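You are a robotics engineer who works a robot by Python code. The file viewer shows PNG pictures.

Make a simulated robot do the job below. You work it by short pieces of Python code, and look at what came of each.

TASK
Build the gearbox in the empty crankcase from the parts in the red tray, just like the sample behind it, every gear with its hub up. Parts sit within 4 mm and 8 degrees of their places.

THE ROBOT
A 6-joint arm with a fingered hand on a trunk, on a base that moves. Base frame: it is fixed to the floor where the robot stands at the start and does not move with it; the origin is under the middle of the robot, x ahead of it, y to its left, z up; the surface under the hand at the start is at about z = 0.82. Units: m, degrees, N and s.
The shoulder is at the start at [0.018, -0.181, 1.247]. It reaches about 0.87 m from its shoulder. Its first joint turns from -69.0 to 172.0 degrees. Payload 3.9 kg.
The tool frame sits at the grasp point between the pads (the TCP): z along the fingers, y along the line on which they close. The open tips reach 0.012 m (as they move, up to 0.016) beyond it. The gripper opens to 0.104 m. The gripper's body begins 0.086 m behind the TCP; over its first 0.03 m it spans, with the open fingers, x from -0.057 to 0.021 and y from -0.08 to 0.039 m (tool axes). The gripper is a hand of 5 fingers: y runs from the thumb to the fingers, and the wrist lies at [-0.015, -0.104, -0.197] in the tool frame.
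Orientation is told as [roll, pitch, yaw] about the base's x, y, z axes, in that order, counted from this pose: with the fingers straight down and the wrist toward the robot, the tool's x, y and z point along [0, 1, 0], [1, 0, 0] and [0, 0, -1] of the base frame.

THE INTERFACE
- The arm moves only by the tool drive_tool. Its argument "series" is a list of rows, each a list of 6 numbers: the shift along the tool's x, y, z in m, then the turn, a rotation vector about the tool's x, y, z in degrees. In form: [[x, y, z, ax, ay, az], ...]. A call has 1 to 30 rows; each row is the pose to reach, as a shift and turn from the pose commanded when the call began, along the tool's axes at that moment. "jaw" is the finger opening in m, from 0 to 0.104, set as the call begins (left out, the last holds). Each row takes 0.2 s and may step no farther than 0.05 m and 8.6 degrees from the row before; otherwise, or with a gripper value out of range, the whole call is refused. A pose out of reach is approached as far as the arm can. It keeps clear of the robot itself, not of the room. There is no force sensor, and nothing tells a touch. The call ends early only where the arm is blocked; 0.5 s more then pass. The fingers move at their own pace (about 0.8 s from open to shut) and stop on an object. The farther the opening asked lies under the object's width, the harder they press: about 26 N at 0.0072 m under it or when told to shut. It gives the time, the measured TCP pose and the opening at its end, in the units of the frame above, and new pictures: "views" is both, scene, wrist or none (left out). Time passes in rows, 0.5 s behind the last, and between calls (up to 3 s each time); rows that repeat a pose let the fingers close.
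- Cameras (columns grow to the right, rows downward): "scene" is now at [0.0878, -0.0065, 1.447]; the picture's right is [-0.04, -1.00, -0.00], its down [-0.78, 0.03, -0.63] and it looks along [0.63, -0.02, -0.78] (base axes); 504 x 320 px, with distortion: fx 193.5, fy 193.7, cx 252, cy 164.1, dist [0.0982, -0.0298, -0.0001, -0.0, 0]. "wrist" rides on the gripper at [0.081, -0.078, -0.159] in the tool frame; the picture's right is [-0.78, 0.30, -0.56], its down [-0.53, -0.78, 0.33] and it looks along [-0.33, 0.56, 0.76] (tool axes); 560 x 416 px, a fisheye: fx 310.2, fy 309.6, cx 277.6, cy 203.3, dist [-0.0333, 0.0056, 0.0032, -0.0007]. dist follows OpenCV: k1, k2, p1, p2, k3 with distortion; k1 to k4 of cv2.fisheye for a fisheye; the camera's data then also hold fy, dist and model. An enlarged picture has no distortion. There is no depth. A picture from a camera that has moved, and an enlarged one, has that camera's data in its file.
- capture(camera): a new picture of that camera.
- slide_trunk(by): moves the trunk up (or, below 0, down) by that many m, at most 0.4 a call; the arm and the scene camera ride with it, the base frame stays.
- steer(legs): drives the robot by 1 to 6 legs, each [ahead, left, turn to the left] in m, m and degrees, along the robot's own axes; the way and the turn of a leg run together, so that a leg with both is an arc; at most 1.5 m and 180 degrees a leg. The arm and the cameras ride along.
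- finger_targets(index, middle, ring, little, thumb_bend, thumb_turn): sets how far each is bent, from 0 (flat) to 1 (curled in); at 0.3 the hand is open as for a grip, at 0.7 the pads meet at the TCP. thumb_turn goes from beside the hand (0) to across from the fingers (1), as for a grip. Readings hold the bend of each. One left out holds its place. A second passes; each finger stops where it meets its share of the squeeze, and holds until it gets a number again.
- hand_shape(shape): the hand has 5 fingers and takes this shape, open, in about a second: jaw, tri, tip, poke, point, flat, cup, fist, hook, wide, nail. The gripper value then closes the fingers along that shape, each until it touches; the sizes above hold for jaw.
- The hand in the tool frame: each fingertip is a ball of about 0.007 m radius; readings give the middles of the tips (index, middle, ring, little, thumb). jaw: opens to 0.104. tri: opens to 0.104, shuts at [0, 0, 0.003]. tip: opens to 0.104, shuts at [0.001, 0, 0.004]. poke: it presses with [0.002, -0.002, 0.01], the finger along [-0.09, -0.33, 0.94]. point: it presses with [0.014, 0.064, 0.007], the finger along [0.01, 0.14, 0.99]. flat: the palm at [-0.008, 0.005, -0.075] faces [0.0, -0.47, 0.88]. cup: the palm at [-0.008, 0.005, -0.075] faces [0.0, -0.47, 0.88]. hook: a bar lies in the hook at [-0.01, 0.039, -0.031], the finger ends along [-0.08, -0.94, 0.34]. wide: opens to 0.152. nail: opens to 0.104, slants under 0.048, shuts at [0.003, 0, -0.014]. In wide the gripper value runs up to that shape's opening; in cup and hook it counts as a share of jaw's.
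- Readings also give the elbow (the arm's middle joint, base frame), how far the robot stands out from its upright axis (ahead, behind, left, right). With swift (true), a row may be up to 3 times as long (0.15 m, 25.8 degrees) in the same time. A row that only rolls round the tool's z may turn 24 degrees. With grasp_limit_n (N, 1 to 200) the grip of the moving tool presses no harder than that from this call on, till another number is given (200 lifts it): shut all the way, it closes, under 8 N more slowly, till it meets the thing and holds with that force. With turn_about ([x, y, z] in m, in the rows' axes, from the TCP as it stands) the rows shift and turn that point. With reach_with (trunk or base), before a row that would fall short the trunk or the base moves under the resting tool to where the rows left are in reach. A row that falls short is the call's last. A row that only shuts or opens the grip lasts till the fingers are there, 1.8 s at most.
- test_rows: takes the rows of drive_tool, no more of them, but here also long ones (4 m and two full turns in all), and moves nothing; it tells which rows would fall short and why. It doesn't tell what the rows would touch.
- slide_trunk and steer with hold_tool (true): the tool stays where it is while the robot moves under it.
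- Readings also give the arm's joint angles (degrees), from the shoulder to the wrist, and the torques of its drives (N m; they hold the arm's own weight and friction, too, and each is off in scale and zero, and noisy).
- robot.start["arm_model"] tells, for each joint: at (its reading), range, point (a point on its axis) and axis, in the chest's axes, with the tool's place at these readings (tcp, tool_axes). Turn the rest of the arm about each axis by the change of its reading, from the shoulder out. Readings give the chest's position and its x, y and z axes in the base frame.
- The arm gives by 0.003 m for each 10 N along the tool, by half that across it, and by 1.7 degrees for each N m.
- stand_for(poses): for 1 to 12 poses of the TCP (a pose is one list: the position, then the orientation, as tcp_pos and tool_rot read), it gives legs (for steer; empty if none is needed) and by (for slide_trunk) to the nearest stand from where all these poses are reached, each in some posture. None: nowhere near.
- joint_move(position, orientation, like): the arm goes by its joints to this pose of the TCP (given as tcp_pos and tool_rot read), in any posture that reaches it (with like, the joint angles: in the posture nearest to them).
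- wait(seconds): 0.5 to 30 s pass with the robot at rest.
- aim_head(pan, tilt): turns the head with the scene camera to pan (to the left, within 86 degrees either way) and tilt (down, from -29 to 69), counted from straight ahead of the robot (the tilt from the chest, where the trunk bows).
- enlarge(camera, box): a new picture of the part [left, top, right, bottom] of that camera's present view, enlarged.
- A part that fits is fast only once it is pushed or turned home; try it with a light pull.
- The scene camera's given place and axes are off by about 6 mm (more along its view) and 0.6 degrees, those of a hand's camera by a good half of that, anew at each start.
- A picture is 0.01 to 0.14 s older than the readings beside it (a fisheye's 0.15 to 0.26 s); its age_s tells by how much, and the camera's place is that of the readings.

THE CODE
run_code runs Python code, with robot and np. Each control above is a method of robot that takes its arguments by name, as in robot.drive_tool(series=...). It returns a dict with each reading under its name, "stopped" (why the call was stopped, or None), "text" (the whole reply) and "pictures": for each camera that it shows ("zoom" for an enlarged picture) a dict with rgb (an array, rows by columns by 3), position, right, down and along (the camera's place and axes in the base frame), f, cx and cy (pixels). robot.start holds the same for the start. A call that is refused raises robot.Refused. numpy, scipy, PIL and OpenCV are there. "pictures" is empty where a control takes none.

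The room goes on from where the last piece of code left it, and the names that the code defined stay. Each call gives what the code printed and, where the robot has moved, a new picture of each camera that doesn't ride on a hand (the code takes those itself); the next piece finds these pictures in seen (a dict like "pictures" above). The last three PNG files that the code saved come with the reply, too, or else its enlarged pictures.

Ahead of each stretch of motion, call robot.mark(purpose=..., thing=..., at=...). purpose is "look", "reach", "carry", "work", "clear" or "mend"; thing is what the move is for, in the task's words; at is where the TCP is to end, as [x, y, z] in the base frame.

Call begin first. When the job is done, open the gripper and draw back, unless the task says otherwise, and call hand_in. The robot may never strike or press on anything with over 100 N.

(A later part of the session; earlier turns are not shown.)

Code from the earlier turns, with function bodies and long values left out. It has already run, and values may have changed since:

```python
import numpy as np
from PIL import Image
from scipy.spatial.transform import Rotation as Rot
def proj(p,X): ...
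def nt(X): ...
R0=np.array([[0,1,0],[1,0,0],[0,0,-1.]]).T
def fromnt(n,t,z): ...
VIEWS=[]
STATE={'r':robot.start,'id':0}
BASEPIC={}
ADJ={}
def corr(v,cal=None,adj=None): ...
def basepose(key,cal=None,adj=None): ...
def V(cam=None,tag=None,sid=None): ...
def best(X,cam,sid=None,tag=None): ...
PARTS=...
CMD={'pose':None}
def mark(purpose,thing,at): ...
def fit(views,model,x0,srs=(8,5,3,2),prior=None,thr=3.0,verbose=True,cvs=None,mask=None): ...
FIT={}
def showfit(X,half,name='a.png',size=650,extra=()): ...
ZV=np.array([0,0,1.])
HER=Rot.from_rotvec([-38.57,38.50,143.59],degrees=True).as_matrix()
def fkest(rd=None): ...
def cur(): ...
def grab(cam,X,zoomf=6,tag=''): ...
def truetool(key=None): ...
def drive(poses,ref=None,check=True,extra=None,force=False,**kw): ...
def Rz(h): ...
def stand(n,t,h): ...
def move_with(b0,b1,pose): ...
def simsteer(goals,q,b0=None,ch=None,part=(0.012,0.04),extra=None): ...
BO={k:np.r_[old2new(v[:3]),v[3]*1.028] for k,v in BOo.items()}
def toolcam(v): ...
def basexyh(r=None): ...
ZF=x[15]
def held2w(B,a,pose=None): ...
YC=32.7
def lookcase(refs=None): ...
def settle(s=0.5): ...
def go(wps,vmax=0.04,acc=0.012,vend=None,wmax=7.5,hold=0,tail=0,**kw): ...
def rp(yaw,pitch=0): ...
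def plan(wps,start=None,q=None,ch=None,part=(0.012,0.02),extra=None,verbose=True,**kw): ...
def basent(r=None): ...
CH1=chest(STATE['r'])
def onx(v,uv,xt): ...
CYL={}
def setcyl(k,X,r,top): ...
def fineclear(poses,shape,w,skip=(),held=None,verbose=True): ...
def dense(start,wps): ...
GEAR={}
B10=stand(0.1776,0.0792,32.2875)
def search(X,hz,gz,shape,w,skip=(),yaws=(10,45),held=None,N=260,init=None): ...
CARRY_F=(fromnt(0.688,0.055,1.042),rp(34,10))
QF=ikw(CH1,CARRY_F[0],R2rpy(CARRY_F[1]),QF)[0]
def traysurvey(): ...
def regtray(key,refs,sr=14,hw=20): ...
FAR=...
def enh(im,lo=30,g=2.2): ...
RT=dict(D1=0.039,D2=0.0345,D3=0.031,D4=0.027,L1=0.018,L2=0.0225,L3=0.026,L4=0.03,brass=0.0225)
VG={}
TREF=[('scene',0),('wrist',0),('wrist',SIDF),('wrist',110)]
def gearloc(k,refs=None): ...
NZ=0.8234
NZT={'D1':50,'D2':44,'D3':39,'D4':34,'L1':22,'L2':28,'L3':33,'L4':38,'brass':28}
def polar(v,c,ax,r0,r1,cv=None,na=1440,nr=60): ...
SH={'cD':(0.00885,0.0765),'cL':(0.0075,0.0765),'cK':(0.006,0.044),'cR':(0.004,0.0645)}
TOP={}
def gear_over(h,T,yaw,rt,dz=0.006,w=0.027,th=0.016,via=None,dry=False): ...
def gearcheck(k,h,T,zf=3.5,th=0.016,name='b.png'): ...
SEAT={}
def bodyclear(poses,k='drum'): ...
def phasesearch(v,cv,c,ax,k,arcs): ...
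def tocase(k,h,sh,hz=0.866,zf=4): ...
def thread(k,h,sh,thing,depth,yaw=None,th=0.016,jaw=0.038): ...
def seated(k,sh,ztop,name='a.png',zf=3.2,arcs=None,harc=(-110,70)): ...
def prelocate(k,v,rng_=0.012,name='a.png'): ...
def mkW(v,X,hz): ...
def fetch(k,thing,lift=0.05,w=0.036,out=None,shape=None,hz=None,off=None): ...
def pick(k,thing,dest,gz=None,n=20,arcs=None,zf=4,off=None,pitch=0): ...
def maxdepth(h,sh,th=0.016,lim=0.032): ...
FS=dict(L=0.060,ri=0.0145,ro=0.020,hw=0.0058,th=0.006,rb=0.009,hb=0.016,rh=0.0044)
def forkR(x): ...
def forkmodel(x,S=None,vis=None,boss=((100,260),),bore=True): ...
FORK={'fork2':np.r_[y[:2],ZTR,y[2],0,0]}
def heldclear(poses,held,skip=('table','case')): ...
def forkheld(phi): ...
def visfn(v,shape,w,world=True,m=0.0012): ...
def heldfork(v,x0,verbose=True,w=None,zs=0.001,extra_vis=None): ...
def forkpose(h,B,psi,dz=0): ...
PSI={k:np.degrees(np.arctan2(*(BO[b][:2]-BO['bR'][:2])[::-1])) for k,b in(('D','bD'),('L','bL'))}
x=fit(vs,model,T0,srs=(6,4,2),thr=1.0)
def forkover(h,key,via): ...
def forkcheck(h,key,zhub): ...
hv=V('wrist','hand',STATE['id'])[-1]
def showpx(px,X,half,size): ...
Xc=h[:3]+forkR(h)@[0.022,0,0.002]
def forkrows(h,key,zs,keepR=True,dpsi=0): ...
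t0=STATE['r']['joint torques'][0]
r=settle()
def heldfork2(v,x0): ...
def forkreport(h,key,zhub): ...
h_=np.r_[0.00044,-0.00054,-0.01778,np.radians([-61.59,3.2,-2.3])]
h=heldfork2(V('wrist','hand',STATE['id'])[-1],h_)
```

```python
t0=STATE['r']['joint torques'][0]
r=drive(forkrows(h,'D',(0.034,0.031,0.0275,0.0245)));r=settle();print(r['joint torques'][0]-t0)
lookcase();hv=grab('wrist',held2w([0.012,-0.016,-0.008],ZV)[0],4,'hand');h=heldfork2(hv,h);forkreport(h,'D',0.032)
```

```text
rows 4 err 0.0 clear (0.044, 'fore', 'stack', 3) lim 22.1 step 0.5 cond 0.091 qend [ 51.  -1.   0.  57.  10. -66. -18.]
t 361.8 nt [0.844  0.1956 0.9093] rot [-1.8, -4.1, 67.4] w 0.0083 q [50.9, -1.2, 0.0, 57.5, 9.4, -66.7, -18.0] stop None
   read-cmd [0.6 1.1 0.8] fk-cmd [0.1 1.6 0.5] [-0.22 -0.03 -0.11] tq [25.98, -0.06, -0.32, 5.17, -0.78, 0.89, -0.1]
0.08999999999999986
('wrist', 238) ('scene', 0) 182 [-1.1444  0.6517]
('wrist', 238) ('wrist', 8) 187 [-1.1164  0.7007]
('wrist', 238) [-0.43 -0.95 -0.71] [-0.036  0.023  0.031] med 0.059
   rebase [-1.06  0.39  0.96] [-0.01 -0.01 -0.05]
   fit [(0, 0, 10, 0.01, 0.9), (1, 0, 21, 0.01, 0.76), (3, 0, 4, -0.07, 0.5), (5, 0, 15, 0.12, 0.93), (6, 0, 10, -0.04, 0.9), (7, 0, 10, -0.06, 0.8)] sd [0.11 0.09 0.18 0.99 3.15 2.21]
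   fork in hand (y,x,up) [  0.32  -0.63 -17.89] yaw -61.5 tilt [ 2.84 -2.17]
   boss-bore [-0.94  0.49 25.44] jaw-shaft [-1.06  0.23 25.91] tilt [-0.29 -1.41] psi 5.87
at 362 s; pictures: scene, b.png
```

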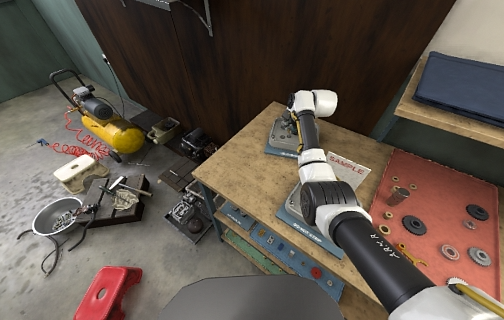

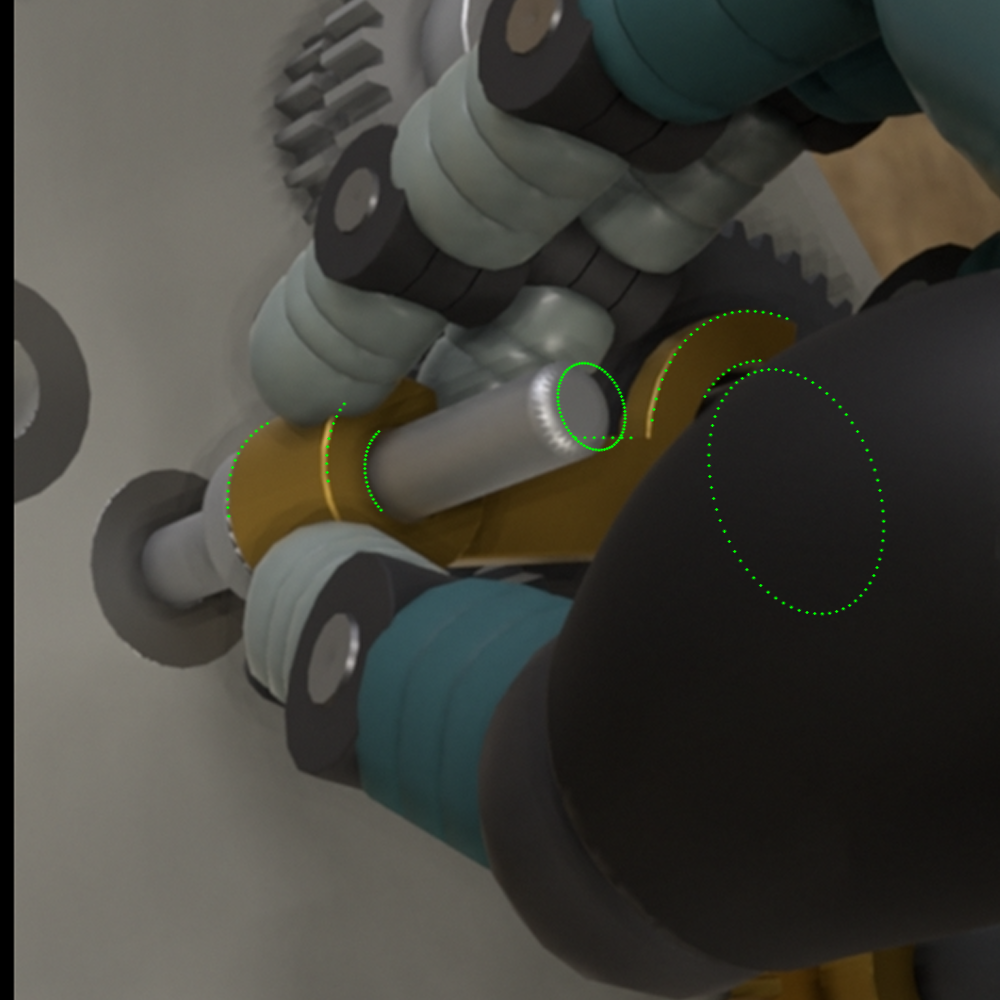

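```python
p,R=cur();mark('clear','lower shift fork',p+[0,0,0.05])
r=drive([(p+[0.0005,0,-0.0005],R)]*2,check=False,jaw=0.023);r=settle();lookcase()
def forkseat(key,z0,name='a.png',shape='tri',w=0.023,smin=0.02):
    b=BO['bR'][:3];x0=np.r_[b[:2],ZF+z0,np.radians(PSI[key]),0,0];v=grab('wrist',x0[:3]+forkR(x0)@[0.025,0,0.006],4,'seat');vis0=visfn(v,shape,w)
    def mdl(x):
        out=[];R=forkR(x);ax=R[:,2]
        for m in forkmodel(x,boss=None,bore=False):
            keep=((m[1]-x[:3])@R)[:,0]>smin;out.append(('q',m[1],m[2],m[3],(lambda cv,X,keep=keep:keep&vis0(cv,X)),0))
        return out+[('c',x[:3],0.0088,ax,[(-80,-10)],0),('c',x[:3]+ax*FS['hb'],FS['rb'],ax,[(-70,0)],0),('c',x[:3]+ax*FS['hb'],FS['rh'],ax,[(-70,30)],0)]
    x=fit([v],mdl,x0,srs=(8,6,4,3,2),thr=1.0,prior=lambda x:[(x[0]-b[0])/0.0003,(x[1]-b[1])/0.0003,x[4]/0.02,x[5]/0.02])
    print('   fork seat xy',((x[:2]-b[:2])*1000).round(2),'bottom',round((x[2]-ZF)*1000,2),'psi',np.degrees(x[3]).round(2),'want',round(PSI[key],2),'tilt',np.degrees(x[4:]).round(2));showfit(x[:3]+forkR(x)@[0.025,0,0.006],0.05,name,size=1000);SEAT['f'+key]=x;return x
x=forkseat('D',0.024,smin=0.03)
RT['D3']=0.031;X=fromnt(*PARTS['D3'],0.84);x=prelocate('D3',best(X,'wrist',sid=110),name='b.png',rng_=0.008)
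Image.fromarray(enh(polar(FIT['views'][0],x[:3]-[0,0,0.0078],ZV,0.026,0.034,nr=81)[::-1],10,1.3)).resize((1440,243)).save('c.png')
```

```text
t 363.8 nt [0.8444 0.1958 0.9088] rot [-1.8, -4.1, 67.4] w 0.0236 q [51.0, -1.2, 0.0, 57.3, 9.4, -66.5, -18.1] stop None
   read-cmd [ 1.5  1.  -0.2] fk-cmd [1.1 1.7 0.3] [-0.16 -0.15 -0.01] tq [24.54, -0.45, -0.56, 5.26, -0.82, 0.69, -0.08]
('wrist', 240) ('scene', 0) 186 [-0.1422  0.3556]
('wrist', 240) ('wrist', 8) 190 [-0.1721  0.3329]
('wrist', 240) [-0.71  0.06  0.51] [ 0.014 -0.009 -0.   ] med 0.062
   rebase [-0.8   0.01  0.28] [0.01 0.01 0.01]
   fit [(0, 0, 10, 0.4, 0.8), (1, 0, 24, -0.27, 0.58), (3, 0, 7, -0.45, 0.71), (5, 0, 15, 0.1, 1.0), (6, 0, 15, 0.06, 1.0), (7, 0, 18, -0.02, 1.0)] sd [0.12 0.09 0.16 1.02 1.4  3.45]
   fork seat xy [-0.07  0.3 ] bottom 23.28 psi 6.59 want 6.11 tilt [0.06 0.28]
   fit [(0, 0, 33, 0.01, 1.0), (1, 0, 72, -0.02, 0.88)] sd [0.02 0.02 0.02 0.02 0.02]
D3 [ 0.7566 -0.301   0.8403] [0.013  0.0094]
at 364 s; pictures: scene, a.png, b.png, c.png
```

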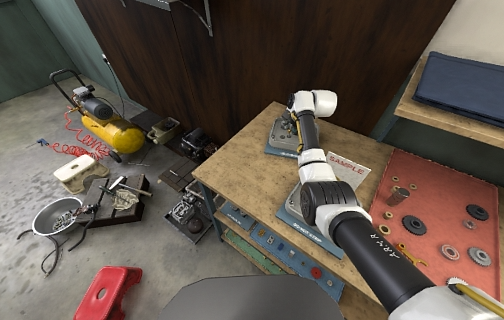

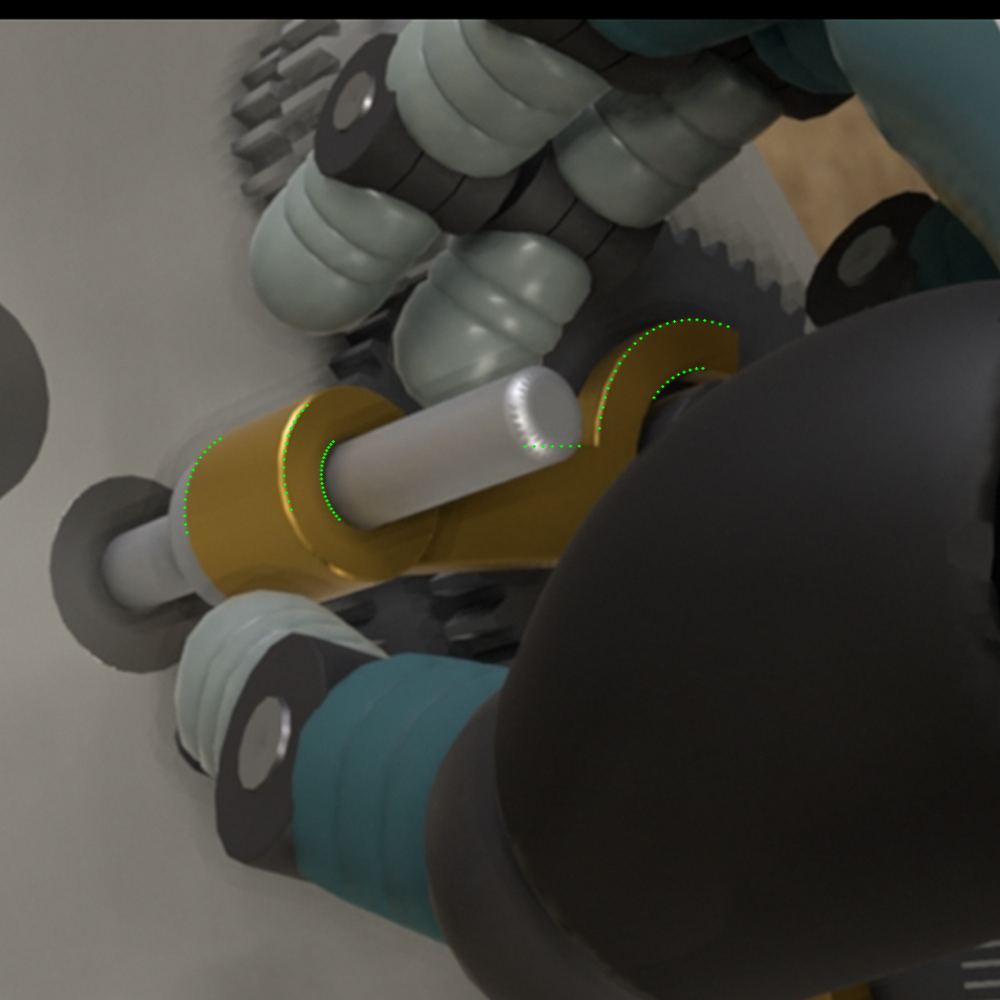

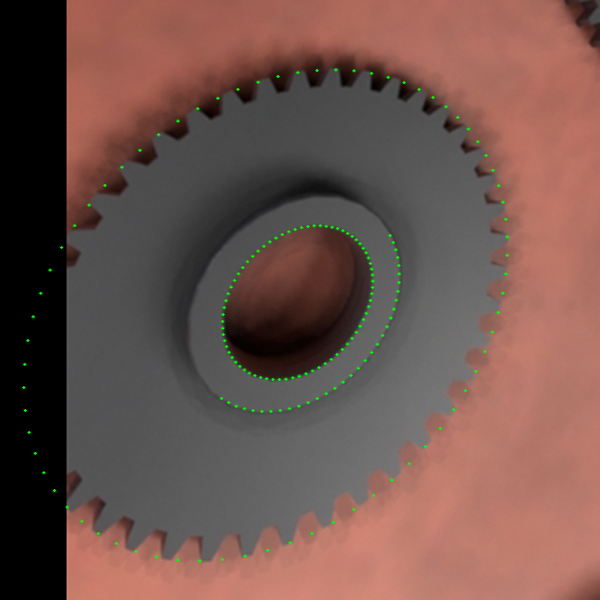

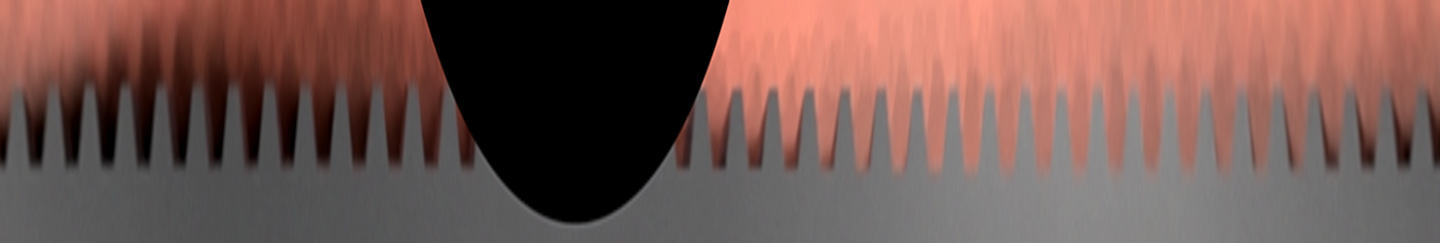

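```python
NZT['D3']=40;RT['D3']=0.0311
setcyl('pF1',BO['bR'],0.009,ZF+0.040)
X=fromnt(*PARTS['D3'],0.8405)
def gsearch(k,yaws=(10,45),N=220,init=None,gz=None):
    X=fromnt(*PARTS[k],0.8405);gz=gz or NZ
    v=search(X,0.862,gz,'nail',0.036,(k,k+'h'),yaws,held=[[0.004,0,0.003,RT[k]]],N=N,init=init)
    R=rp(v['yaw']);p=np.r_[X[:2],gz]-R@np.array([0.0035,-0.0008,0]);fineclear([(p+[0,0,0.002],R)],'nail',0.036,skip=(k,k+'h'));VG[k]=v
    if 'drum' in CYL: print('   body-drum',bodyclear(dense(move_with(B10,stand(v['n'],v['t'],v['h']),CARRY_F),mkW(v,X,0.858)+[(p,R)])))
    return v
x=FORK['fork1'];setcyl('fork1',x,0.009,0.841);setcyl('fork1j',x[:3]+Rz(np.degrees(x[3]))@[0.055,0,0],0.02,0.830)
v=gsearch('D3',(10,45),N=300,init=dict(n=0.12,t=-0.12,h=25,yaw=25,t1=-0.3))
print(basent());simsteer([stand(v['n'],v['t'],v['h'])],QF,ch=move_with(B10,basexyh(),CH1))
```

```text
{'n': 0.18, 't': -0.08, 'h': 20.906, 'yaw': 10.0, 'n1': 0.723, 't1': -0.2, 'z1': 0.905, 'y1': 23.706, 'p1': 8.794, 't2': -0.352} 
   score 0.89 m 1.0 clear (0.041, 'hand', 'table', 8) lim 10.3 cond 0.075 q [ 17.  12.   0.  94.   5. -73.  12.] fine {}
   fine {}
   body-drum 0.0388
[ 0.1774 -0.0978 49.924 ]
legs [[0.01, 0.015, -29.018]] clear (0.04, 'hand', 'shelf') part (0.022, 'card') nmax 0.18 tcp end [ 0.6756 -0.2044  1.042 ]
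at 364 s; pictures: none, as the robot has not moved
```

```python
p,R=cur()
fetch('D3','third dark gear',out=[(p+[0,0,0.06],R,0.03),(fromnt(0.77,0.145,1.025),rp(58,5),0.05)],shape='nail')
x=gearloc('D3')
```

```text
fine {'pF1': (0.0034, 'middle', 0), 'cL': (0.006, 'middle', 0), 'cR': (0.0069, 'middle', 5), 'cD': (0.0137, 'little', 0)}
('OK', [26, -6, 0, 132, -5, -109, -5])
rows 11 err 0.0 clear (0.047, 'fore', 'stack', 0) lim 6.3 step 12.0 cond 0.069 qend [  26.   -6.    0.  132.   -5. -109.   -5.]
t 367.1 nt [0.676  0.0334 1.0399] rot [-0.2, -9.6, 52.0] w 0.0235 q [26.6, -6.1, 0.0, 130.8, -4.6, -108.9, -5.4] stop None
   read-cmd [ 4.9  0.6 -2.1] fk-cmd [3.9 2.8 0.2] [-0.48 -0.03  0.37] tq [15.56, -0.49, -0.31, 2.53, -0.47, 0.73, -0.12]
legs [[0.01, 0.015, -29.02]] clear (0.037, 'hand', 'shelf') part (0.023, 'card') nmax 0.18 tcp end [ 0.6784 -0.2036  1.0433]
t 368.9 nt [ 0.6787 -0.2079  1.0414] rot [-0.2, -9.5, 22.8] w 0.0235 q [26.6, -6.0, 0.0, 130.8, -4.5, -109.0, -5.3] stop None
   base 0.1797 -0.0795 20.72671022984835 miss [-0.4  0.4 -0.2] read-cmd [ 4.  -1.5 -0.6] fk-cmd [4.7 0.1 0.4] [  0.     -10.      22.4372]
rows 10 err 0.0 clear (0.058, 'hand', 'shelf', 2) lim 7.8 step 5.9 cond 0.071 qend [ 18.  13.   0.  97.   6. -76.  12.]
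t 372.5 nt [ 0.7589 -0.3063  0.8474] rot [-0.2, 0.6, 10.4] w 0.0358 q [18.7, 12.5, 0.0, 96.6, 5.6, -77.6, 11.1] stop None
   read-cmd [ 1.9 -1.5  1.4] fk-cmd [ 3.3 -1.9  0.9] [-0.32  0.44  0.36] tq [16.86, 2.61, -0.51, 4.72, -1.25, 0.75, -0.1]
('scene', 0) 160 [-0.434  -2.7392]
('wrist', 0) 173 [-0.2301 -3.0893]
('wrist', 89) 182 [-0.7031 -3.2255]
('wrist', 110) 165 [-0.7211 -3.0434]
('wrist', 245) [ 1.36 -1.87 -0.39] [-0.076 -0.206 -0.516] med 0.143
   rebase [0.12 1.23 4.8 ] [-0.21  0.31  0.42]
   fit [(0, 0, 25, 0.38, 0.6), (1, 0, 17, 0.6, 0.53), (2, 0, 72, 0.01, 0.79)] sd [0.02 0.02 0.02 0.02 0.01]
D3 [ 0.7561 -0.3002  0.8403] [0.0133 0.0092]
at 373 s; pictures: scene, a.png
```

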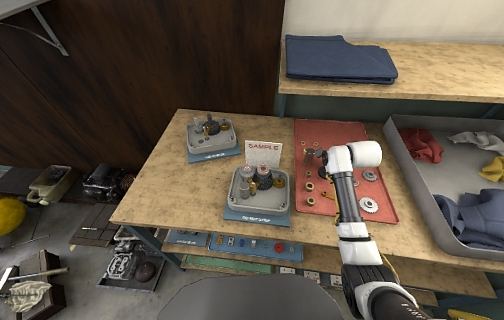

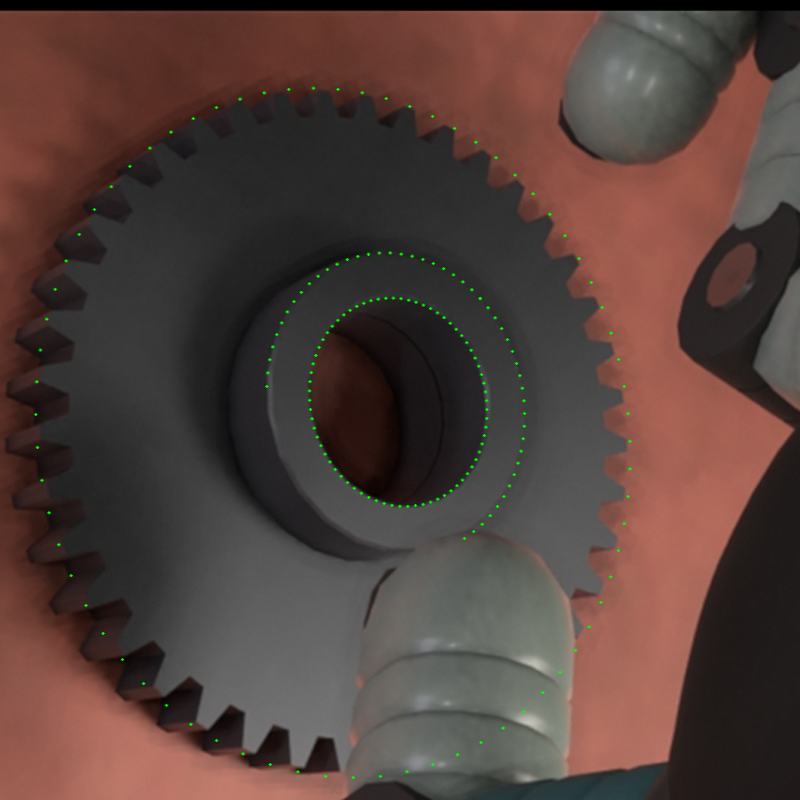

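```python
key=('wrist',STATE['id']); print(ADJ[key],BASEPIC[key]['tool'][0],cur()[0],STATE['r']['tcp_pos'],fkest()[0])
p0,Rc0=basepose(key,None,{});p1,Rc1=basepose(key);print((p1-p0)*1000)
v=V('wrist','pick',STATE['id'])[-1];k='D3';arcs=[(-170,30),(100,190)]
ph,sc=phasesearch(v,corr(v),GEAR[k][:3]-[0,0,0.0078],ZV,k,arcs)
for free in(0,1):
    m=lambda x:[('c',x[:3],0.01335,ZV,[(-150,-60),(100,210)],0),('c',x[:3],0.0092,ZV,None,0),('t',x[:3]-[0,0,0.0078],ZV,40,x[4],x[3],arcs,0)]
    x=fit([v],m,[*GEAR[k][:3],ph,0.031],srs=(4,3,2),thr=1.0,prior=lambda x:[(x[2]-0.8403)/(0.01 if free else 0.00002)]);print(nt(x[:3]),x[4])
showfit(x[:3],0.036,size=900)
```

```text
[ 0.0014 -0.0019 -0.0004 -0.0013 -0.0036 -0.009 ] [ 0.8018 -0.153   0.846 ] [ 0.8019 -0.1517  0.8508] [0.8039, -0.1542, 0.8478] [ 0.8052 -0.1553  0.847 ]
[1.5922 0.3544 1.6569]
   fit [(0, 0, 29, 1.16, 0.24), (1, 0, 72, 0.14, 0.5), (2, 0, 177, 0.08, 0.82)] sd [0.01 0.01 0.01 0.35 0.01]
[ 0.7562 -0.3002  0.8403] 0.030809044850151766
   fit [(0, 0, 37, 0.11, 0.59), (1, 0, 59, -0.2, 0.78), (2, 0, 174, 0.07, 0.86)] sd [0.08 0.06 0.16 0.35 0.03]
[ 0.7571 -0.3012  0.8382] 0.03116784220365087
at 373 s; pictures: a.png
```

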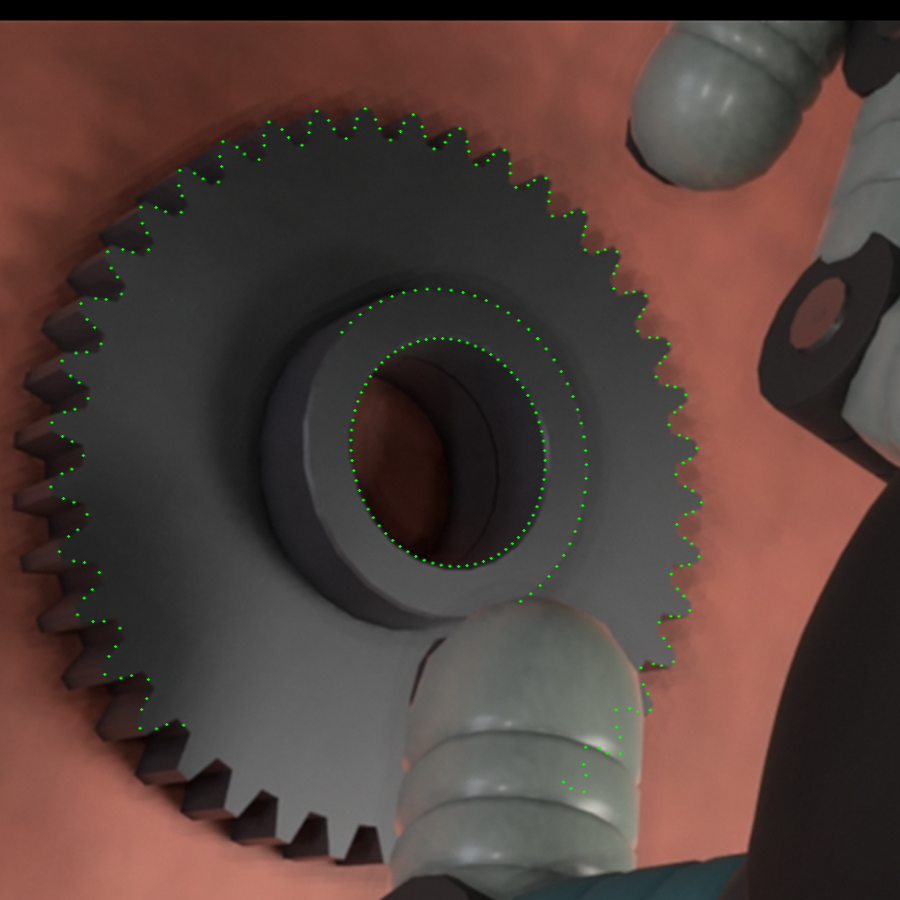

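```python
p_,R_=BASEPIC[key]['tool'];D=Rc1@Rc0.T;print(truetool()[0],p1+D@(p_-p0),p_-p0,Rot.from_matrix(D).as_rotvec(degrees=True));print(D@D.T-np.eye(3));print(R_@R_.T-np.eye(3),np.linalg.det(R_),np.linalg.det(cur()[1]))
for s_ in (110,147,165,186,204,223,231,233,236,238,240,245):
    R_=BASEPIC[('wrist',s_)]['tool'][1];print(s_,np.abs(R_@R_.T-np.eye(3)).max())
```

```text
[ 0.8019 -0.1517  0.8508] [ 0.8019 -0.1517  0.8508] [ 0.0852 -0.0664 -0.1552] [-0.206   0.31    0.4194]
[[-0.0276 -0.0032  0.0005]
 [-0.0032 -0.0276 -0.0004]
 [ 0.0005 -0.0004 -0.0423]]
[[-0.0139 -0.0016  0.0003]
 [-0.0016 -0.0139 -0.0002]
 [ 0.0003 -0.0002 -0.0214]] 0.9754973351101269 0.9282784361661737
110 5.329070518200751e-15
147 6.885603198725221e-13
165 5.582601048104152e-11
186 4.521847563054848e-09
204 3.662890517563966e-07
223 2.966770585255407e-05
231 8.774866137584159e-05
233 0.0002656647072689644
236 0.0007966888982336995
238 0.0023881825624519903
240 0.007147396736080336
245 0.02139554006286193
at 373 s; pictures: none, as the robot has not moved
```

```python
def onorm(M):
    U_,_,Vt=np.linalg.svd(M);return U_@Vt
def cur():
    p,R=CMD['pose'];return np.array(p),onorm(R)
CMD['pose']=(BASEPIC[key]['tool'][0],onorm(BASEPIC[key]['tool'][1]));STATE['id']+=1
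print(np.abs(HER@HER.T-np.eye(3)).max(),np.abs(CARRY_F[1]@CARRY_F[1].T-np.eye(3)).max())
x=gearloc('D3');print(cur()[0])
```

```text
5.551115123125783e-16 2.220446049250313e-16
('scene', 0) 175 [-0.6828 -1.0476]
('wrist', 0) 186 [-0.531 -1.533]
('wrist', 89) 177 [-0.8322 -1.2141]
('wrist', 110) 164 [-0.718  -1.1534]
('wrist', 246) [ 1.53 -1.97  0.06] [-0.155 -0.116 -0.513] med 0.145
   rebase [ 1.57 -0.1   1.35] [-0.3   0.31  0.34]
   fit [(0, 0, 26, 0.25, 0.62), (1, 0, 23, 0.38, 0.43), (2, 0, 69, -0.06, 0.8)] sd [0.02 0.02 0.02 0.02 0.01]
D3 [ 0.7566 -0.301   0.8403] [0.0134 0.0092]
[ 0.8034 -0.1531  0.8474]
at 373 s; pictures: a.png
```

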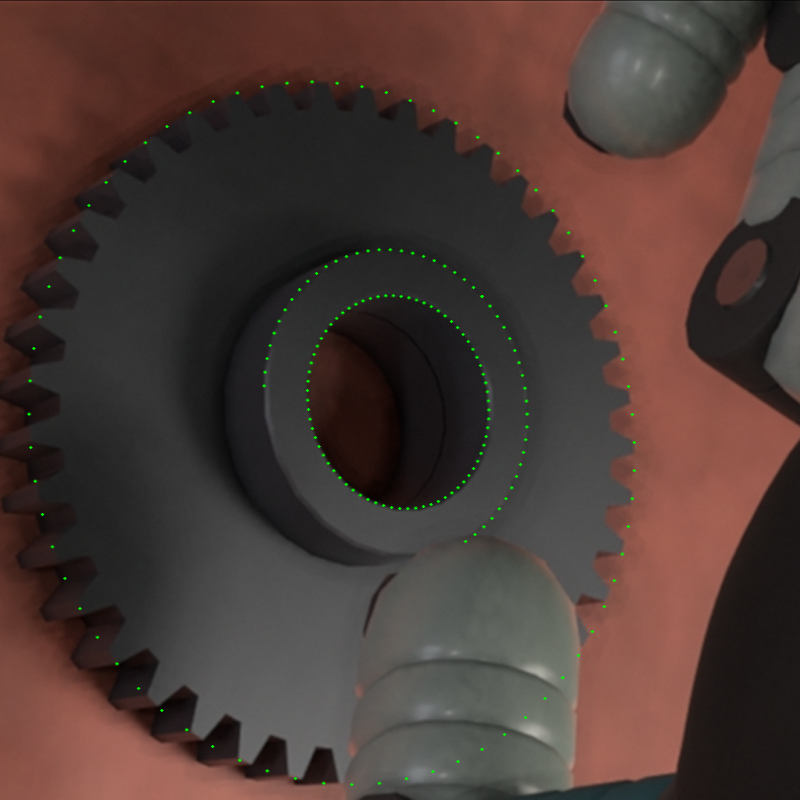

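```python
h=pick('D3','third dark gear',BO['bD'][:3]+[0,0,0.055],gz=0.8231,n=17,zf=3.8,pitch=1.5)
```

```text
rows 4 err 0.0 clear (0.042, 'hand', 'table', 3) lim 34.8 step 2.4 cond 0.133 qend [ 16.  12.   0.  95.   4. -71.  12.]
t 373.9 nt [ 0.7579 -0.3051  0.8254] rot [0.1, -1.3, 9.9] w 0.0361 q [16.3, 11.9, 0.0, 95.0, 4.5, -71.8, 11.9] stop None
   read-cmd [ 0.4 -0.6  2.3] fk-cmd [ 2.2 -1.4  2.4] [ 0.06  0.11 -0.13] tq [13.62, 2.06, -0.53, 4.04, -1.05, 0.58, -0.13]
t 374.6 nt [ 0.7576 -0.3051  0.8252] rot [0.1, -1.3, 9.9] w 0.0261 q [16.3, 11.9, 0.0, 94.9, 4.5, -71.8, 11.9] stop None
   read-cmd [ 0.1 -0.6  2.1] fk-cmd [ 0.2 -2.   2.1] [ 0.04  0.18 -0.15] tq [13.87, 2.46, -0.37, 4.21, -0.94, 0.54, -0.13]
   tips [[0.0019, 0.0177, -0.0137], [-0.0091, -0.0039, -0.0467], [0.0028, -0.0222, -0.0144]] [0.72, 0.93, 0.95, 0.96, 0.5, 1.0]
   squeezed 0.0224 0.0364 14.46
t 376.4 nt [ 0.7579 -0.3056  0.8432] rot [0.3, -1.4, 9.9] w 0.0201 q [17.0, 12.4, 0.0, 97.5, 4.9, -75.1, 12.1] stop None
   read-cmd [ 0.5 -1.1  0.1] fk-cmd [ 0.7 -0.8  1.1] [-0.01  0.23 -0.18] tq [16.95, 2.7, -0.53, 5.02, -1.23, 0.78, -0.14]
   lifted 0.0197 [[0.0042, 0.0174, -0.0125], [0.0015, -0.0192, -0.0147]] 16.81
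   fit [(0, 0, 18, 1.01, 0.28), (1, 0, 60, -0.04, 0.82), (2, 0, 24, -0.06, 0.96), (3, 0, 108, 0.08, 0.91)] sd [0.05 0.04 0.09 1.46 1.54 0.81]
   in hand (y,x,up) [-0.21  3.5  13.35] tilt [-0.41 -0.7 ] phase 5.93
at 377 s; pictures: scene, a.png
```

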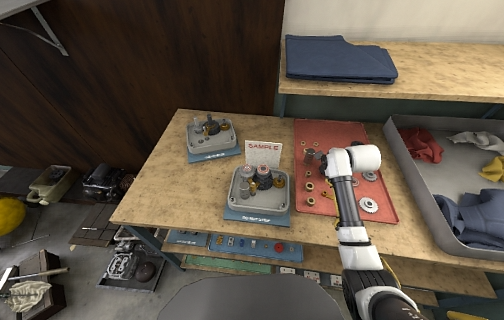

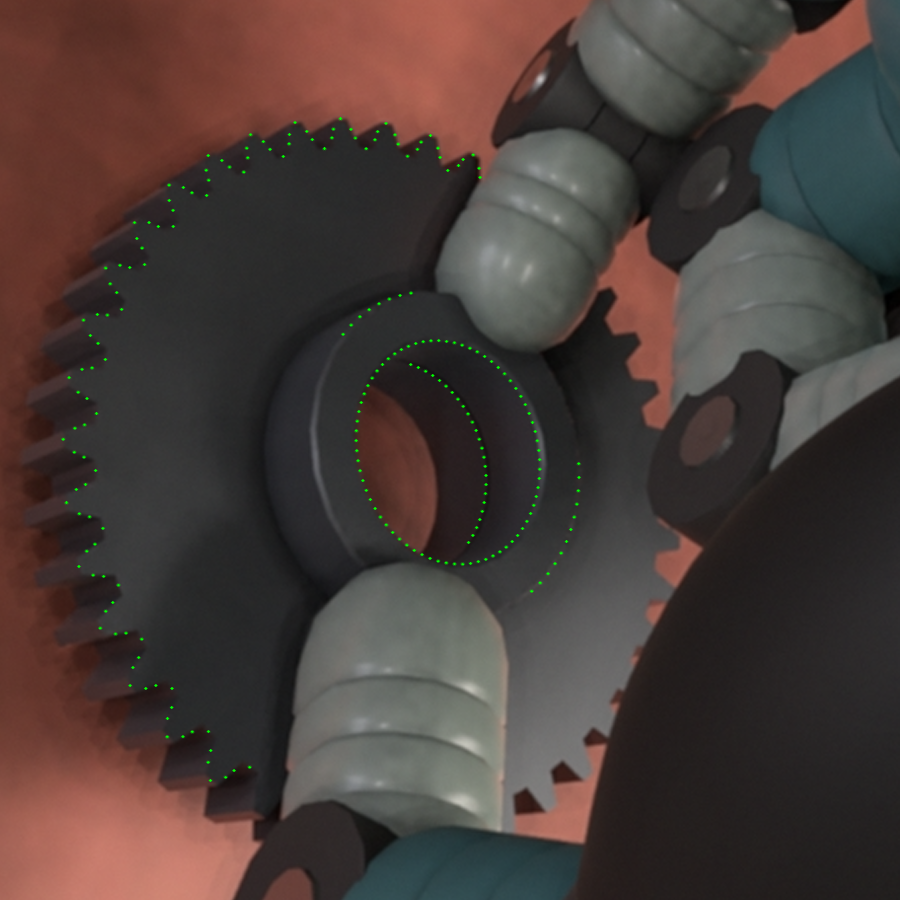

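```python
sid=STATE['id'];traysurvey();regtray(('wrist',sid),TREF)
FAR['drum']=grab('wrist',fromnt(0.798,-0.229,0.87),2.8,'far');Image.fromarray(FAR['drum']['rgb']).resize((900,900)).save('c.png')
h=tocase('D3',h,'cD',zf=3.8,hz=0.87)
mark('carry','third dark gear',TOP['cD'])
r=gear_over(h,TOP['cD'],YC,RT['D3'],dz=0.005);print(r['grip_width'])
h=gearcheck('D3',h,TOP['cD'],zf=3.8)
```

```text
('scene', 0) 220 [0.427  0.4175]
('wrist', 0) 231 [0.4759 0.0019]
('wrist', 89) 176 [0.5929 0.0334]
('wrist', 110) 167 [0.5294 0.0003]
('wrist', 251) [ 0.74 -0.52 -0.46] [-0.159 -0.107  0.115] med 0.15
   fine {}
rows 10 err 0.0 clear (0.059, 'hand', 'shelf', 6) lim 6.4 step 5.8 cond 0.069 qend [  26.   -6.    0.  132.   -5. -109.   -5.]
t 379.4 nt [ 0.6771 -0.2067  1.043 ] rot [0.1, -10.0, 22.4] w 0.0196 q [26.4, -6.5, 0.0, 131.5, -5.1, -108.9, -5.3] stop None
   read-cmd [2. 0. 1.] fk-cmd [ 1.7 -0.4  1.5] [-0.04 -0.12 -0.06] tq [15.96, -0.46, -0.62, 3.12, -0.4, 0.94, -0.05]
legs [[0.042, 0.155, 11.561]] clear (0.042, 'hand', 'shelf') part (0.027, 'card') nmax 0.182 tcp end [0.6888 0.057  1.0445]
t 381.3 nt [0.6904 0.0551 1.0426] rot [0.1, -10.1, 33.9] w 0.0192 q [26.4, -6.5, 0.0, 131.5, -5.0, -108.9, -5.2] stop None
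   base 0.1781 0.0815 32.15922183119528 miss [-0.2  1.5 -0.1] read-cmd [ 1.3 -1.2  0.6] fk-cmd [1.7 0.2 1.7] [ -0.     -10.      33.8709]
0.0192
('wrist', 254) ('scene', 0) 319 [ 3.2341 -0.6632]
('wrist', 254) ('wrist', 8) 305 [ 3.2142 -0.669 ]
('wrist', 254) [2.54 3.31 0.24] [0.085 0.024 0.131] med 0.062
   rebase [ 0.85 -3.86 -0.08] [ 0.14 -0.05 -0.05]
   fit [(0, 0, 34, 0.09, 0.88), (1, 0, 27, 0.05, 1.0)] sd [0.06 0.04]
   top cD -bore [ 0.62 -0.02 76.5 ] change [0.18 0.07 0.  ]
   fit [(0, 0, 18, -0.26, 0.78), (1, 0, 63, -0.02, 0.84), (2, 0, 25, -0.01, 0.84), (3, 0, 99, 0.05, 0.91)] sd [0.05 0.04 0.09 1.54 1.52 0.81]
   in hand (y,x,up) [-0.33  4.79 13.11] tilt [-0.47 -2.49] phase 4.49
   fine {'cD': (0.004, 'held', 69)}
rows 12 err 0.0 clear (0.055, 'fore', 'stack', 4) part (0.032, 'card', 0) lim 7.3 step 10.9 cond 0.073 q [ 60.  -7.   0.  46.  -9. -68.   4.]
rows 12 err 0.0 clear (0.055, 'fore', 'stack', 4) lim 7.3 step 10.9 cond 0.073 qend [ 60.  -7.   0.  46.  -9. -68.   4.]
t 384.6 nt [0.9097 0.1868 0.9505] rot [-2.3, 0.5, 33.0] w 0.0192 q [59.6, -7.4, 0.0, 46.9, -8.9, -68.6, 4.0] stop None
   read-cmd [ 1.7  2.2 -0.4] fk-cmd [2.2 2.8 0.2] [0.1  0.13 0.2 ] tq [27.16, -0.87, -0.77, 5.9, -1.18, 0.97, -0.13]
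0.0192
('wrist', 256) ('scene', 0) 87 [-2.538   0.9362]
('wrist', 256) ('wrist', 8) 166 [-2.8229  0.6986]
('wrist', 256) [-0.64  0.19 -0.5 ] [ 0.308 -0.201 -0.008] med 0.052
   rebase [-0.76  1.32 -0.28] [0.27 0.03 0.25]
   fit [(0, 0, 18, -0.16, 0.83), (1, 0, 52, -0.13, 0.81), (2, 0, 21, -0.05, 0.76), (3, 0, 99, 0.08, 0.8)] sd [0.05 0.05 0.1  1.6  1.63 0.96]
   in hand (y,x,up) [-0.01  4.2  13.1 ] tilt [ 0.03 -2.67] phase 7.67
   bottom-top [-0.32  0.97  4.75] tilt [ 0.54 -0.15]
at 385 s; pictures: scene, c.png, a.png, b.png
```

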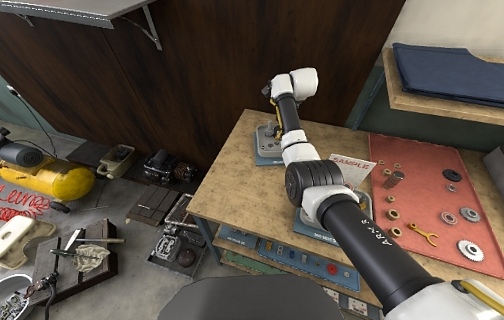

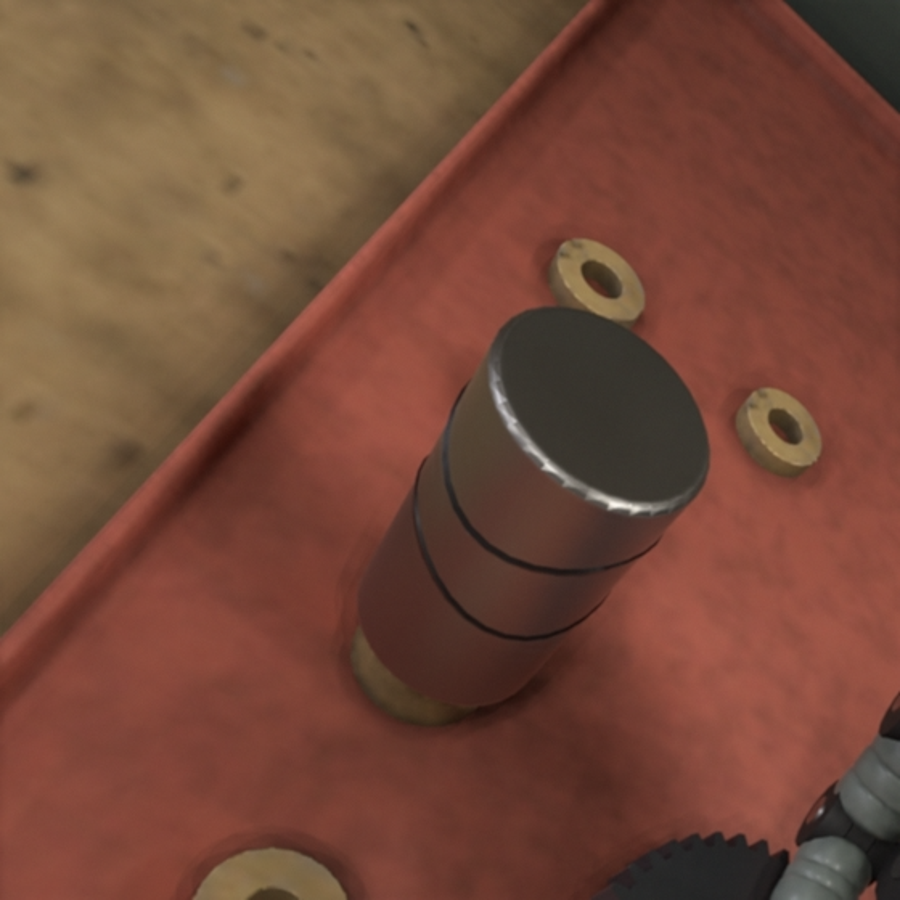

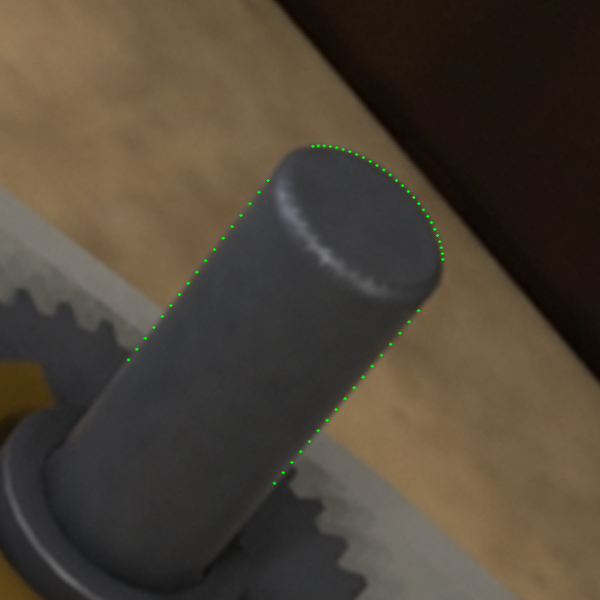

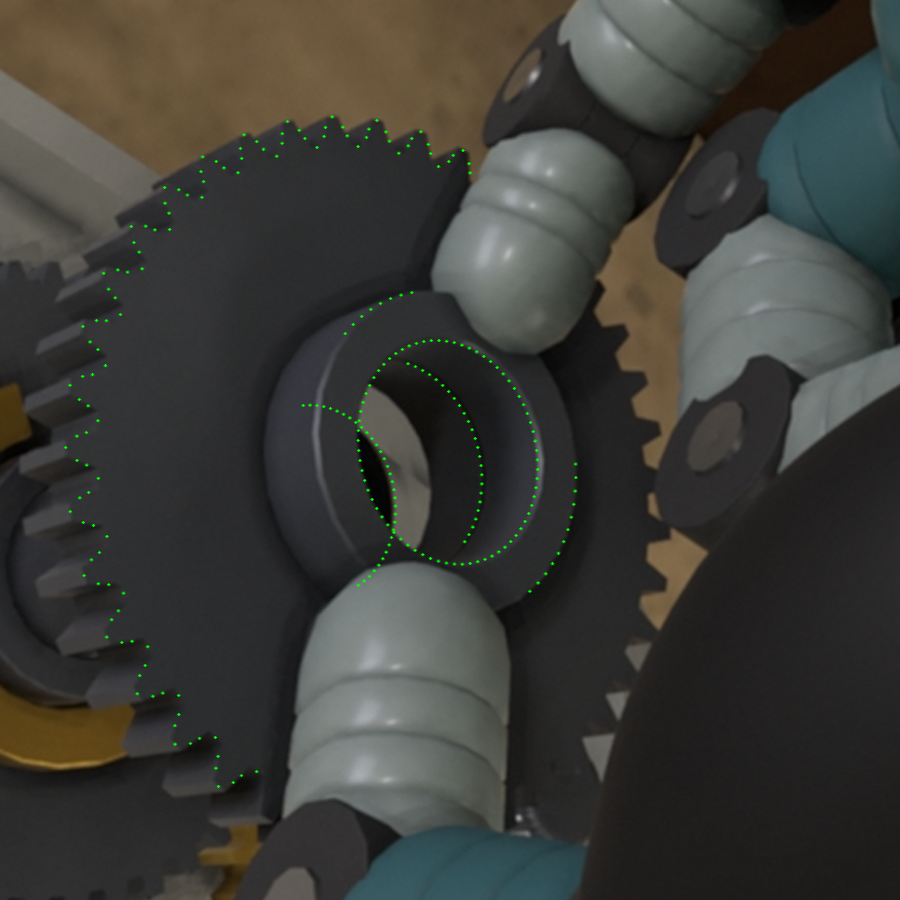

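```python
if thread('D3',h,'cD','third dark gear',maxdepth(h,'cD')): x=seated('D3','cD',0.048,zf=3.4)
setcyl('pD3',BO['bD'],0.031,ZF+0.040)
RT['L3']=0.025;X=fromnt(*PARTS['L3'],0.84)
c_=[v for v in VIEWS if v['cam']=='wrist' and ('wrist',v['sid']) in ADJ and v['sid']!=245 and (lambda u:70<u[0]<v['rgb'].shape[1]-70 and 70<u[1]<v['rgb'].shape[0]-70)(proj(corr(v),X))];print([(v['vid'],v['sid'],v['tag'],int(v['f'])) for v in c_])
x=prelocate('L3',best(X,'scene',sid=0),name='b.png',rng_=0.005)
```

```text
depth 0.024000000000000004
rows 4 err 0.0 clear (0.088, 'elbow', 'stack', 2) lim 15.8 step 1.1 cond 0.076 qend [ 58.  -7.   0.  47.  -9. -67.   4.]
t 386.1 nt [0.9092 0.1852 0.9397] rot [-2.3, 0.5, 33.0] w 0.0192 q [59.1, -7.3, 0.0, 45.8, -8.9, -67.0, 4.1] stop None
   read-cmd [ 1.9  0.2 -0.2] fk-cmd [2.9 2.1 0.3] [-0.16  0.1  -0.  ] tq [27.48, -0.5, -0.37, 5.79, -1.24, 0.98, -0.05]
   torque change 0.37
rows 3 err 0.0 clear (0.077, 'hand', 'case', 2) lim 15.9 step 1.1 cond 0.072 qend [ 58.  -7.   0.  45.  -9. -65.   4.]
t 387.1 nt [0.9082 0.1862 0.921 ] rot [-2.3, 0.4, 33.0] w 0.0192 q [58.1, -7.3, 0.0, 44.5, -9.1, -64.5, 4.4] stop None
   read-cmd [ 0.8  1.  -0.9] fk-cmd [2.3 2.5 1.7] [-0.02 -0.07  0.01] tq [26.78, -1.22, -0.58, 5.92, -1.24, 0.77, -0.06]
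   torque change -0.33
t 388.6 nt [0.9079 0.1863 0.9207] rot [-2.3, 0.5, 33.0] w 0.0391 q [58.1, -7.3, 0.0, 44.3, -9.1, -64.4, 4.5] stop None
   read-cmd [ 0.4  1.  -1.2] fk-cmd [1.8 2.4 0.7] [-0.03  0.02 -0.04] tq [25.95, -1.47, -0.39, 4.85, -1.17, 0.69, -0.1]
('wrist', 260) ('scene', 0) 70 [-0.9045  1.3291]
('wrist', 260) ('wrist', 8) 148 [-1.0261  1.3534]
('wrist', 260) [-1.45  0.04 -0.92] [0.017 0.016 0.019] med 0.045
   rebase [-1.52  0.68 -0.14] [ 0.02 -0.02 -0.01]
   fit [(0, 0, 31, -0.13, 0.87), (1, 0, 83, -0.02, 0.73)] sd [0.07 0.03 0.13 1.05]
   seated D3 xy [-0.2  -0.46] hub top above floor 47.26 phase -0.65
[(11, 0, 'table', 1164), (20, 0, 'table', 1056), (41, 0, 'tray', 1755), (56, 0, '', 1790), (76, 1, 'table', 702), (77, 1, 'hand', 1146), (90, 3, 'table', 562), (101, 4, 'table', 507), (106, 5, 'table', 507), (193, 31, 'table', 547)]
   fit [(0, 0, 19, -0.08, 0.63), (1, 0, 58, -0.08, 0.59)] sd [0.18 0.14 0.02 0.19 0.13]
L3 [ 0.767  -0.4543  0.8403] [0.0138 0.0075]
at 389 s; pictures: scene, a.png, b.png
```

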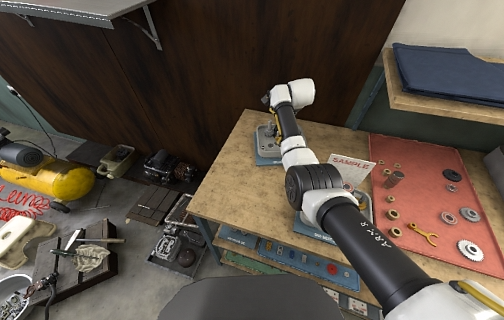

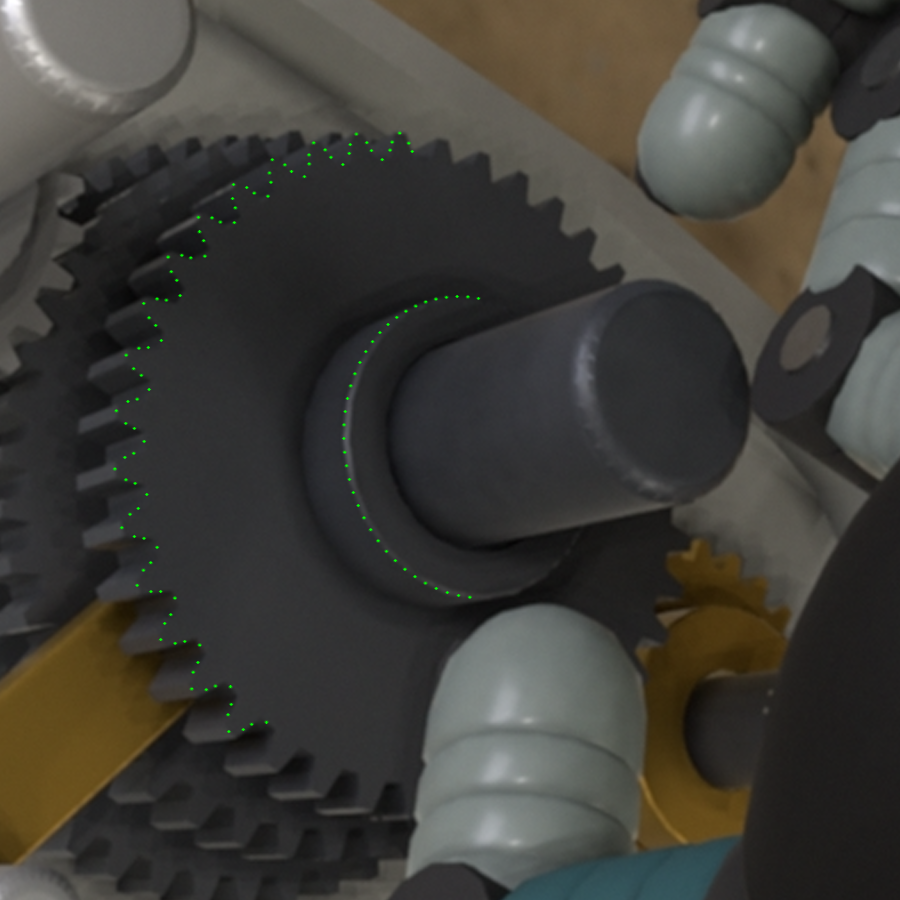

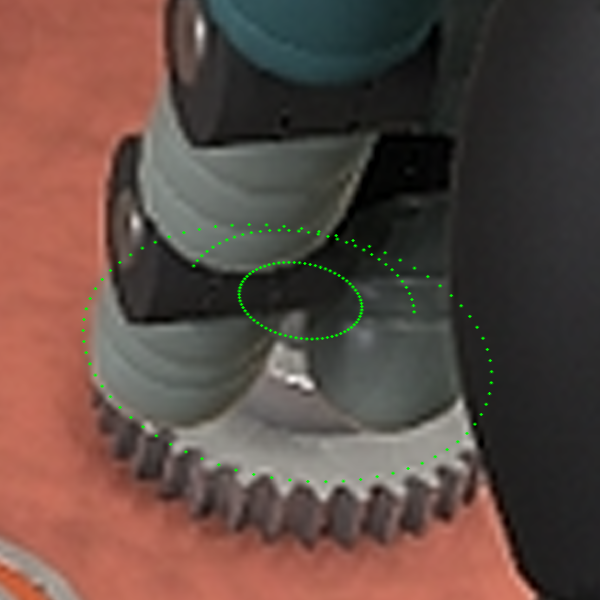

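```python
PARTS['L3']=np.array([0.764,-0.459]);x=prelocate('L3',VIEWS[56],name='b.png',rng_=0.006)
Image.fromarray(enh(polar(VIEWS[56],x[:3]-[0,0,0.0078],ZV,0.020,0.028,nr=81)[::-1],10,1.1)).resize((1440,243)).save('c.png')
print({k:nt(np.array([c[0],c[1],c[3]])).round(3).tolist() for k,c in CYL.items() if not k.startswith(('st','c','p'))})
setcyl('bigB',fromnt(*PARTS['bigB'],0),0.020,0.835);setcyl('smallB',fromnt(*PARTS['smallB'],0),0.015,0.833)
v=gsearch('L3',(0,40),N=300,init=dict(VG['D3'],t=-0.2,t1=-0.38))
```

```text
fit [(0, 0, 33, -0.08, 0.85), (1, 0, 72, 0.04, 0.97)] sd [0.05 0.04 0.02 0.06 0.03]
L3 [ 0.7633 -0.4558  0.8403] [0.0133 0.0077]
{'drum': [0.798, -0.229, 0.901], 'D4': [0.923, -0.449, 0.832], 'D4h': [0.923, -0.449, 0.84], 'L3': [0.763, -0.456, 0.833], 'L3h': [0.763, -0.456, 0.84], 'L4': [0.636, -0.424, 0.832], 'L4h': [0.636, -0.424, 0.84], 'ring0': [0.91, -0.219, 0.834], 'ring1': [0.91, -0.274, 0.834], 'fork1': [0.659, -0.281, 0.841], 'fork1j': [0.64, -0.333, 0.83]}
{'n': 0.18, 't': -0.08, 'h': 15.0, 'yaw': 0.0, 'n1': 0.69, 't1': -0.2, 'z1': 0.927, 'y1': 20.981, 'p1': 0.0, 't2': -0.274} 
   score 0.87 m 1.0 clear (0.041, 'hand', 'table', 11) lim 9.1 cond 0.073 q [ 23.  23.   0.  80.  15. -66.  12.] fine {}
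   fine {}
   body-drum 0.1839
at 389 s; pictures: b.png, c.png
```

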